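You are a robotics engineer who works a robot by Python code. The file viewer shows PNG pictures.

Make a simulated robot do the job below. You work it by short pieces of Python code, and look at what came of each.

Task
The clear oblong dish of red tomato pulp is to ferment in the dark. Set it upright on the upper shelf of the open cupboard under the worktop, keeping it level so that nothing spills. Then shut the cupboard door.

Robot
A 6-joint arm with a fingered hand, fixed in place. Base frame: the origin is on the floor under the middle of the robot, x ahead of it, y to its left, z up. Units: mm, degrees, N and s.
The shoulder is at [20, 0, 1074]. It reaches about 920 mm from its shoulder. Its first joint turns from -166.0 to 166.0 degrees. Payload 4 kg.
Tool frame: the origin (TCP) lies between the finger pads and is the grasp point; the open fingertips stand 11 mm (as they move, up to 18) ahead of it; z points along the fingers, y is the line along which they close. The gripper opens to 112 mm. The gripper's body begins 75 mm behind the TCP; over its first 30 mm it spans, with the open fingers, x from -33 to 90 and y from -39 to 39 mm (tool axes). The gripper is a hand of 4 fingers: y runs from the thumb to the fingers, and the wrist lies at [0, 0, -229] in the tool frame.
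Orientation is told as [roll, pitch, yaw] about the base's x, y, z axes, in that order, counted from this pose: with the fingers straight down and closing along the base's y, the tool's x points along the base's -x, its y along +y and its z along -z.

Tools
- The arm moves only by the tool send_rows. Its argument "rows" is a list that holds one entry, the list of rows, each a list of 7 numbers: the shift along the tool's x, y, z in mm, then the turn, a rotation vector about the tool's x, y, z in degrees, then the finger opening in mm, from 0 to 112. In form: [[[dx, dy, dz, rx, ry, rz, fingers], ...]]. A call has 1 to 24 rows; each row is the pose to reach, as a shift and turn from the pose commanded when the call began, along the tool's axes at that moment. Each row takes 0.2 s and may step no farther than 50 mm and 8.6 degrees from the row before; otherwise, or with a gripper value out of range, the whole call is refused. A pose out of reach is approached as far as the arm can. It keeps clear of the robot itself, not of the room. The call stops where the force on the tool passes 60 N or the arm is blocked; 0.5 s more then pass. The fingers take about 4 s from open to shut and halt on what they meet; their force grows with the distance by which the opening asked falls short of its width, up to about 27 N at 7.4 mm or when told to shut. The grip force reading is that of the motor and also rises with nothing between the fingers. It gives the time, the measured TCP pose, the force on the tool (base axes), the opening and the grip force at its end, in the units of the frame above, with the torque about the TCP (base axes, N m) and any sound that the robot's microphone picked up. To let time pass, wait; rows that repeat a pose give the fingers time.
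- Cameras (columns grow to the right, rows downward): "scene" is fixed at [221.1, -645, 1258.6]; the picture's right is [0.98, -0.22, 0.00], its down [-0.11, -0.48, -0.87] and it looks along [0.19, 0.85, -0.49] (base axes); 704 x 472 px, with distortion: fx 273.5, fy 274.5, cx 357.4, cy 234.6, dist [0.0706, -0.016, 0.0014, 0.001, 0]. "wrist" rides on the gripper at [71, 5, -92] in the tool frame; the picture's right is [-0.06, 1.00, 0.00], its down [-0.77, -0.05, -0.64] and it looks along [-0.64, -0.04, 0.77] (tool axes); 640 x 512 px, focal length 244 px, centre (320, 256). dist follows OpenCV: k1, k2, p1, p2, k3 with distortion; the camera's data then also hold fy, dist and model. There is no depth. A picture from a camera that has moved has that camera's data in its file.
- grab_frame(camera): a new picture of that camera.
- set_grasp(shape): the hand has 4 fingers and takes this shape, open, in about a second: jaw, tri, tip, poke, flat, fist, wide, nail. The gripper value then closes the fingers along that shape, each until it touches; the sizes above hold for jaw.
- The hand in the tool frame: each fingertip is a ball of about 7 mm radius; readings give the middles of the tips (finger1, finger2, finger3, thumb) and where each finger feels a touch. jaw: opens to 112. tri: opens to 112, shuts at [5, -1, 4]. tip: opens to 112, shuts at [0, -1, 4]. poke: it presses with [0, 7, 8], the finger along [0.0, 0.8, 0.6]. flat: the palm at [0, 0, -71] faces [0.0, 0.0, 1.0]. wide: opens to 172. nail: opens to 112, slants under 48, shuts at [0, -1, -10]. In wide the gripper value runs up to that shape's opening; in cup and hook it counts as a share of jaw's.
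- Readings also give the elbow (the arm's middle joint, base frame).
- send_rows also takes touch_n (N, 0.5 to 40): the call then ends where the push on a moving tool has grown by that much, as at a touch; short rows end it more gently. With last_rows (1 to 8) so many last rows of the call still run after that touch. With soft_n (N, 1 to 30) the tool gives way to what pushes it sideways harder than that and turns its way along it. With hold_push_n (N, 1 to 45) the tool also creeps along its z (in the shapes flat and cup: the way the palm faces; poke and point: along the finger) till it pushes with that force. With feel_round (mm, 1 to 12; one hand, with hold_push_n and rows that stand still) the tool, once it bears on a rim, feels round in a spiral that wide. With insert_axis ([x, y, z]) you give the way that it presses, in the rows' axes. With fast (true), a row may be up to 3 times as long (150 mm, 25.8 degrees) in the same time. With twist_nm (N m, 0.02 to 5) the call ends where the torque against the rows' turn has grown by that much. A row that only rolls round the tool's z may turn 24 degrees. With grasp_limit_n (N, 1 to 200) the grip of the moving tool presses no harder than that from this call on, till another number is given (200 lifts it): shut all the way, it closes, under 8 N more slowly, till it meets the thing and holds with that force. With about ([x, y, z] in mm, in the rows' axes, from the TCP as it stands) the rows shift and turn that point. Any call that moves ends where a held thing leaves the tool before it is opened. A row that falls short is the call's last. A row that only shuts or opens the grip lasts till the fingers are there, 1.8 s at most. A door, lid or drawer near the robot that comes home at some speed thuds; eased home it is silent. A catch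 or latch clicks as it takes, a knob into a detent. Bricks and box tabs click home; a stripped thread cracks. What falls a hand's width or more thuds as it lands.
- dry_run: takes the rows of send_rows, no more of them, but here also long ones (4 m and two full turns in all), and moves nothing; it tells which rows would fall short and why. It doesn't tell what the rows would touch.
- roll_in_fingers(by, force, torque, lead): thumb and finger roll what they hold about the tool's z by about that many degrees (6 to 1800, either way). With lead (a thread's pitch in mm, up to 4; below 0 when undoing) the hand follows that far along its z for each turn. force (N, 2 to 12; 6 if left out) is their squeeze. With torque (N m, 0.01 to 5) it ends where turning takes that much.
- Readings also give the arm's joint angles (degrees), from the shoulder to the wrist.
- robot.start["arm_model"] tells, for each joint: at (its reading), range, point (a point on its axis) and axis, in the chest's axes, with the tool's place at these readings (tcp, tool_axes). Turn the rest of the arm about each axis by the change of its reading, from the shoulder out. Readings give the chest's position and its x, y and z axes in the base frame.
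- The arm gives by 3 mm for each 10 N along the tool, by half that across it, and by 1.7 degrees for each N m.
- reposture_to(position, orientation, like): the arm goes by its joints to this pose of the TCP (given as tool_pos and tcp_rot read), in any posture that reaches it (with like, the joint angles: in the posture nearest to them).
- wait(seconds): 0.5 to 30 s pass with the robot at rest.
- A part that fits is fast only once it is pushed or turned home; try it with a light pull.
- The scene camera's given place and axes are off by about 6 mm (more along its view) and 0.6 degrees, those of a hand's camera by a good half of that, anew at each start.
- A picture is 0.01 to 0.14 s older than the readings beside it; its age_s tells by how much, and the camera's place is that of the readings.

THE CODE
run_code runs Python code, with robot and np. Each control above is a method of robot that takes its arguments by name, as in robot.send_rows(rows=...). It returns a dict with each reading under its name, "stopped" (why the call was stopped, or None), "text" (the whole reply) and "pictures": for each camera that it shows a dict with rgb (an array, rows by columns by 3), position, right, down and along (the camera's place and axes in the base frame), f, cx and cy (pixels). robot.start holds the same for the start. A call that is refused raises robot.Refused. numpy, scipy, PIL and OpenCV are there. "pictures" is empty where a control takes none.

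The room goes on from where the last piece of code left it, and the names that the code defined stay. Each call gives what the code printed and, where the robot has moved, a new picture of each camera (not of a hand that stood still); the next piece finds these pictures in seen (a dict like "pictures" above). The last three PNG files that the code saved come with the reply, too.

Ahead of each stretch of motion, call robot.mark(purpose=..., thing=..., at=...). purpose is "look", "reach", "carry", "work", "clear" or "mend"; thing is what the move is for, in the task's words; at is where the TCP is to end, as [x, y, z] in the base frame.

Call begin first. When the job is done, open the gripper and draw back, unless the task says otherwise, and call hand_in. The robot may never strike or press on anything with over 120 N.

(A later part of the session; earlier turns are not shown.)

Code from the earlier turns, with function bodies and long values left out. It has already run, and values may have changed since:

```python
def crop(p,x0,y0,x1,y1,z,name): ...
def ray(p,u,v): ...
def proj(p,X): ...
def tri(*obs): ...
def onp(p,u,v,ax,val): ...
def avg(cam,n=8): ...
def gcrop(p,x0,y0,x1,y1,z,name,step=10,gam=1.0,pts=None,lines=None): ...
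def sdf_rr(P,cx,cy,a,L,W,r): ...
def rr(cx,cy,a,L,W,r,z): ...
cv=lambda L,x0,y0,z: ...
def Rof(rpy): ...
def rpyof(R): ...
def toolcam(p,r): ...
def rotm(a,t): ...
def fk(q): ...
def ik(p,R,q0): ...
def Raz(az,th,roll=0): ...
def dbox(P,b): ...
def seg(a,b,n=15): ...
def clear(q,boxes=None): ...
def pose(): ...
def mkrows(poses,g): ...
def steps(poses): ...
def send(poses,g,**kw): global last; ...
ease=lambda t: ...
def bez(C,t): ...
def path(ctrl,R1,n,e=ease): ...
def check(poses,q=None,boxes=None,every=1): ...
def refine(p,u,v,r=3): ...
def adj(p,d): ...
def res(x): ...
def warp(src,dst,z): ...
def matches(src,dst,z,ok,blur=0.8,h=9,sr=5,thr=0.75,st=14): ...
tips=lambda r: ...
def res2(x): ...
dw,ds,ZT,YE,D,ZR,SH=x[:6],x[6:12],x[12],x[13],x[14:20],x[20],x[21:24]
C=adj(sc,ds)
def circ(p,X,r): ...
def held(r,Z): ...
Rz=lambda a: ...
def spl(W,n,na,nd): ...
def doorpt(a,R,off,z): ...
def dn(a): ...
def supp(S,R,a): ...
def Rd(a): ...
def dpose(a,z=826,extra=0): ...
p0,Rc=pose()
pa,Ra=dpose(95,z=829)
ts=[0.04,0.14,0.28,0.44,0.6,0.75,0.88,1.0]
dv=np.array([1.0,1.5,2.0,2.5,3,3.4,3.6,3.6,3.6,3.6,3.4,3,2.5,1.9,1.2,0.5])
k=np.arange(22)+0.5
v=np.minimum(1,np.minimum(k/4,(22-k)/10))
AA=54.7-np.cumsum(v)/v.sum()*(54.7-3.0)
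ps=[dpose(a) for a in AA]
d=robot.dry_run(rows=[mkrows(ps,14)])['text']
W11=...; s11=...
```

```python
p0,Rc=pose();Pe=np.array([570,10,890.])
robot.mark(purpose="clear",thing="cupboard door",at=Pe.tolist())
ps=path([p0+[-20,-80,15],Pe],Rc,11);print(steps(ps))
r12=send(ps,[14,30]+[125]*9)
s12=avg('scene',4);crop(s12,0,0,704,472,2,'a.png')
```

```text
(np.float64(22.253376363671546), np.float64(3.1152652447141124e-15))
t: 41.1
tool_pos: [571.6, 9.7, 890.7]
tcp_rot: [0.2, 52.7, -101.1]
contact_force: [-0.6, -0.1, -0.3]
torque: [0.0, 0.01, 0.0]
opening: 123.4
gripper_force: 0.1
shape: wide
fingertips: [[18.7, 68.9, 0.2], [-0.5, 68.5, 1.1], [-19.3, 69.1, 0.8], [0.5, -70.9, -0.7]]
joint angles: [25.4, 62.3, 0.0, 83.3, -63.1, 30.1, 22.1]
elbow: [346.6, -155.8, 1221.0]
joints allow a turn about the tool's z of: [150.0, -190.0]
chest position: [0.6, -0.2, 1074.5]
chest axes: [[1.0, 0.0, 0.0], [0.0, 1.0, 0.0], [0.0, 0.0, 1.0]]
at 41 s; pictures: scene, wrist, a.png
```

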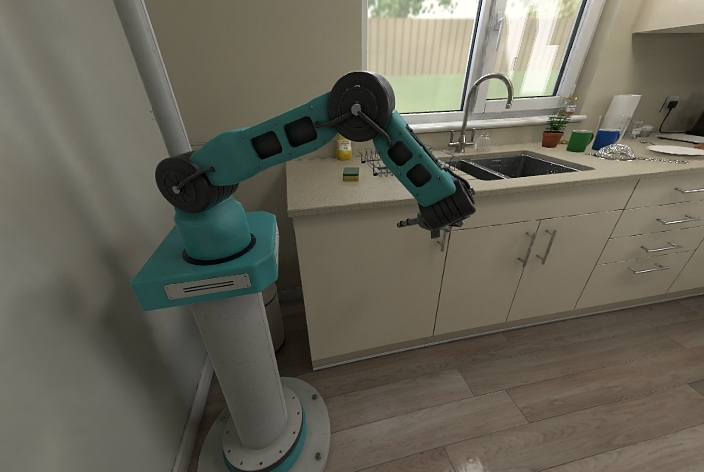

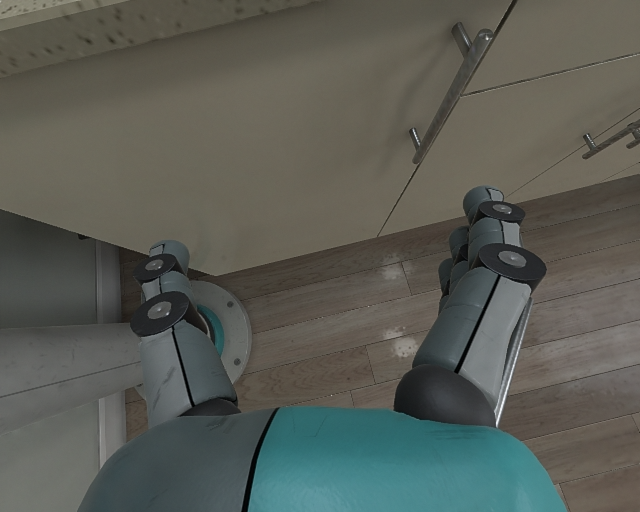

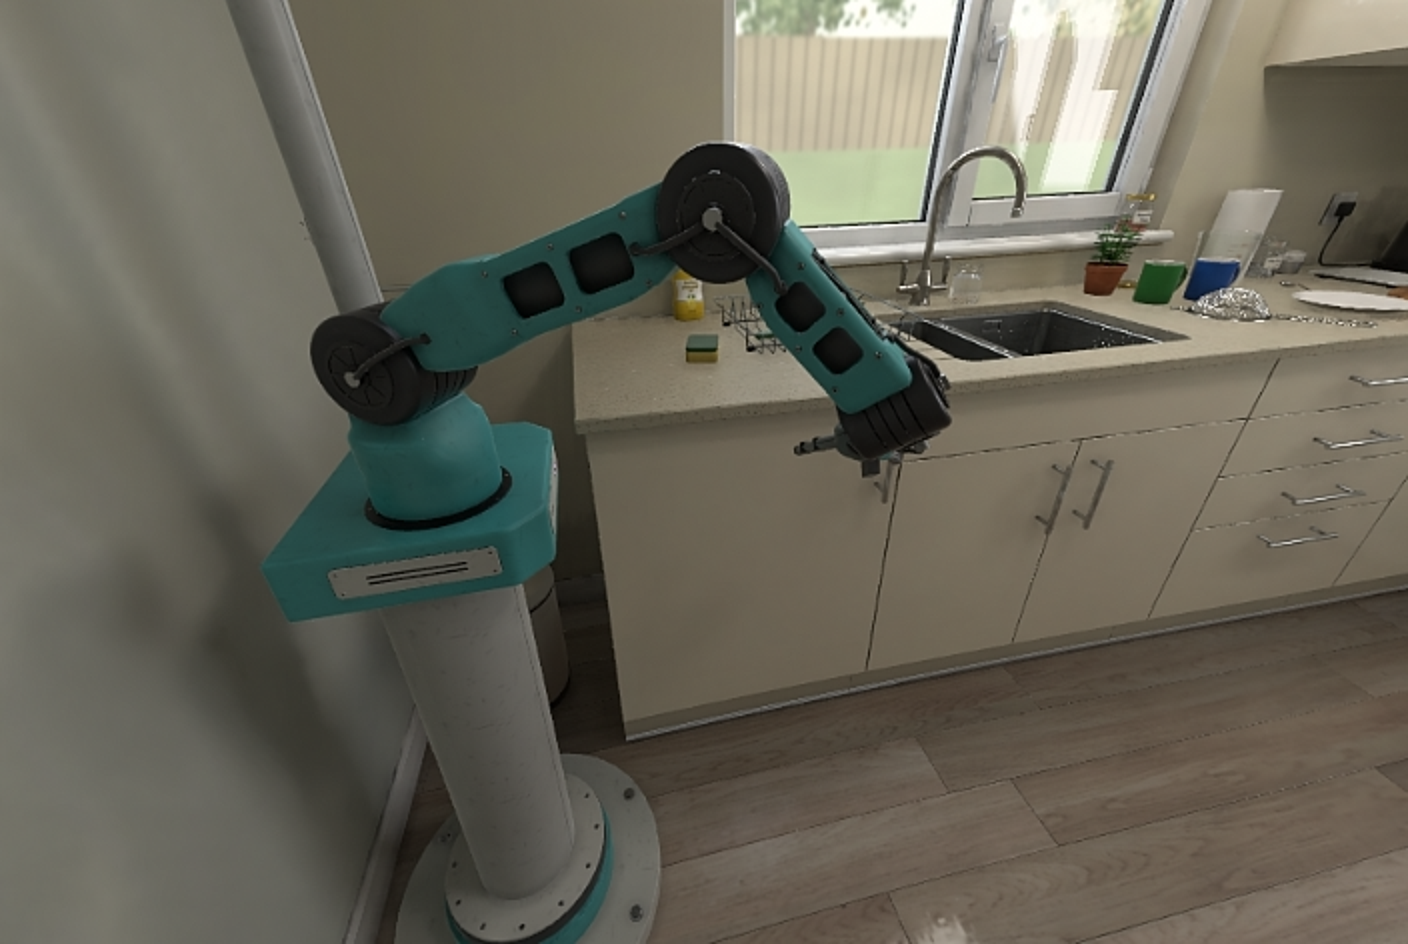

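Request:
hand_in()

```text
Handed in.
```

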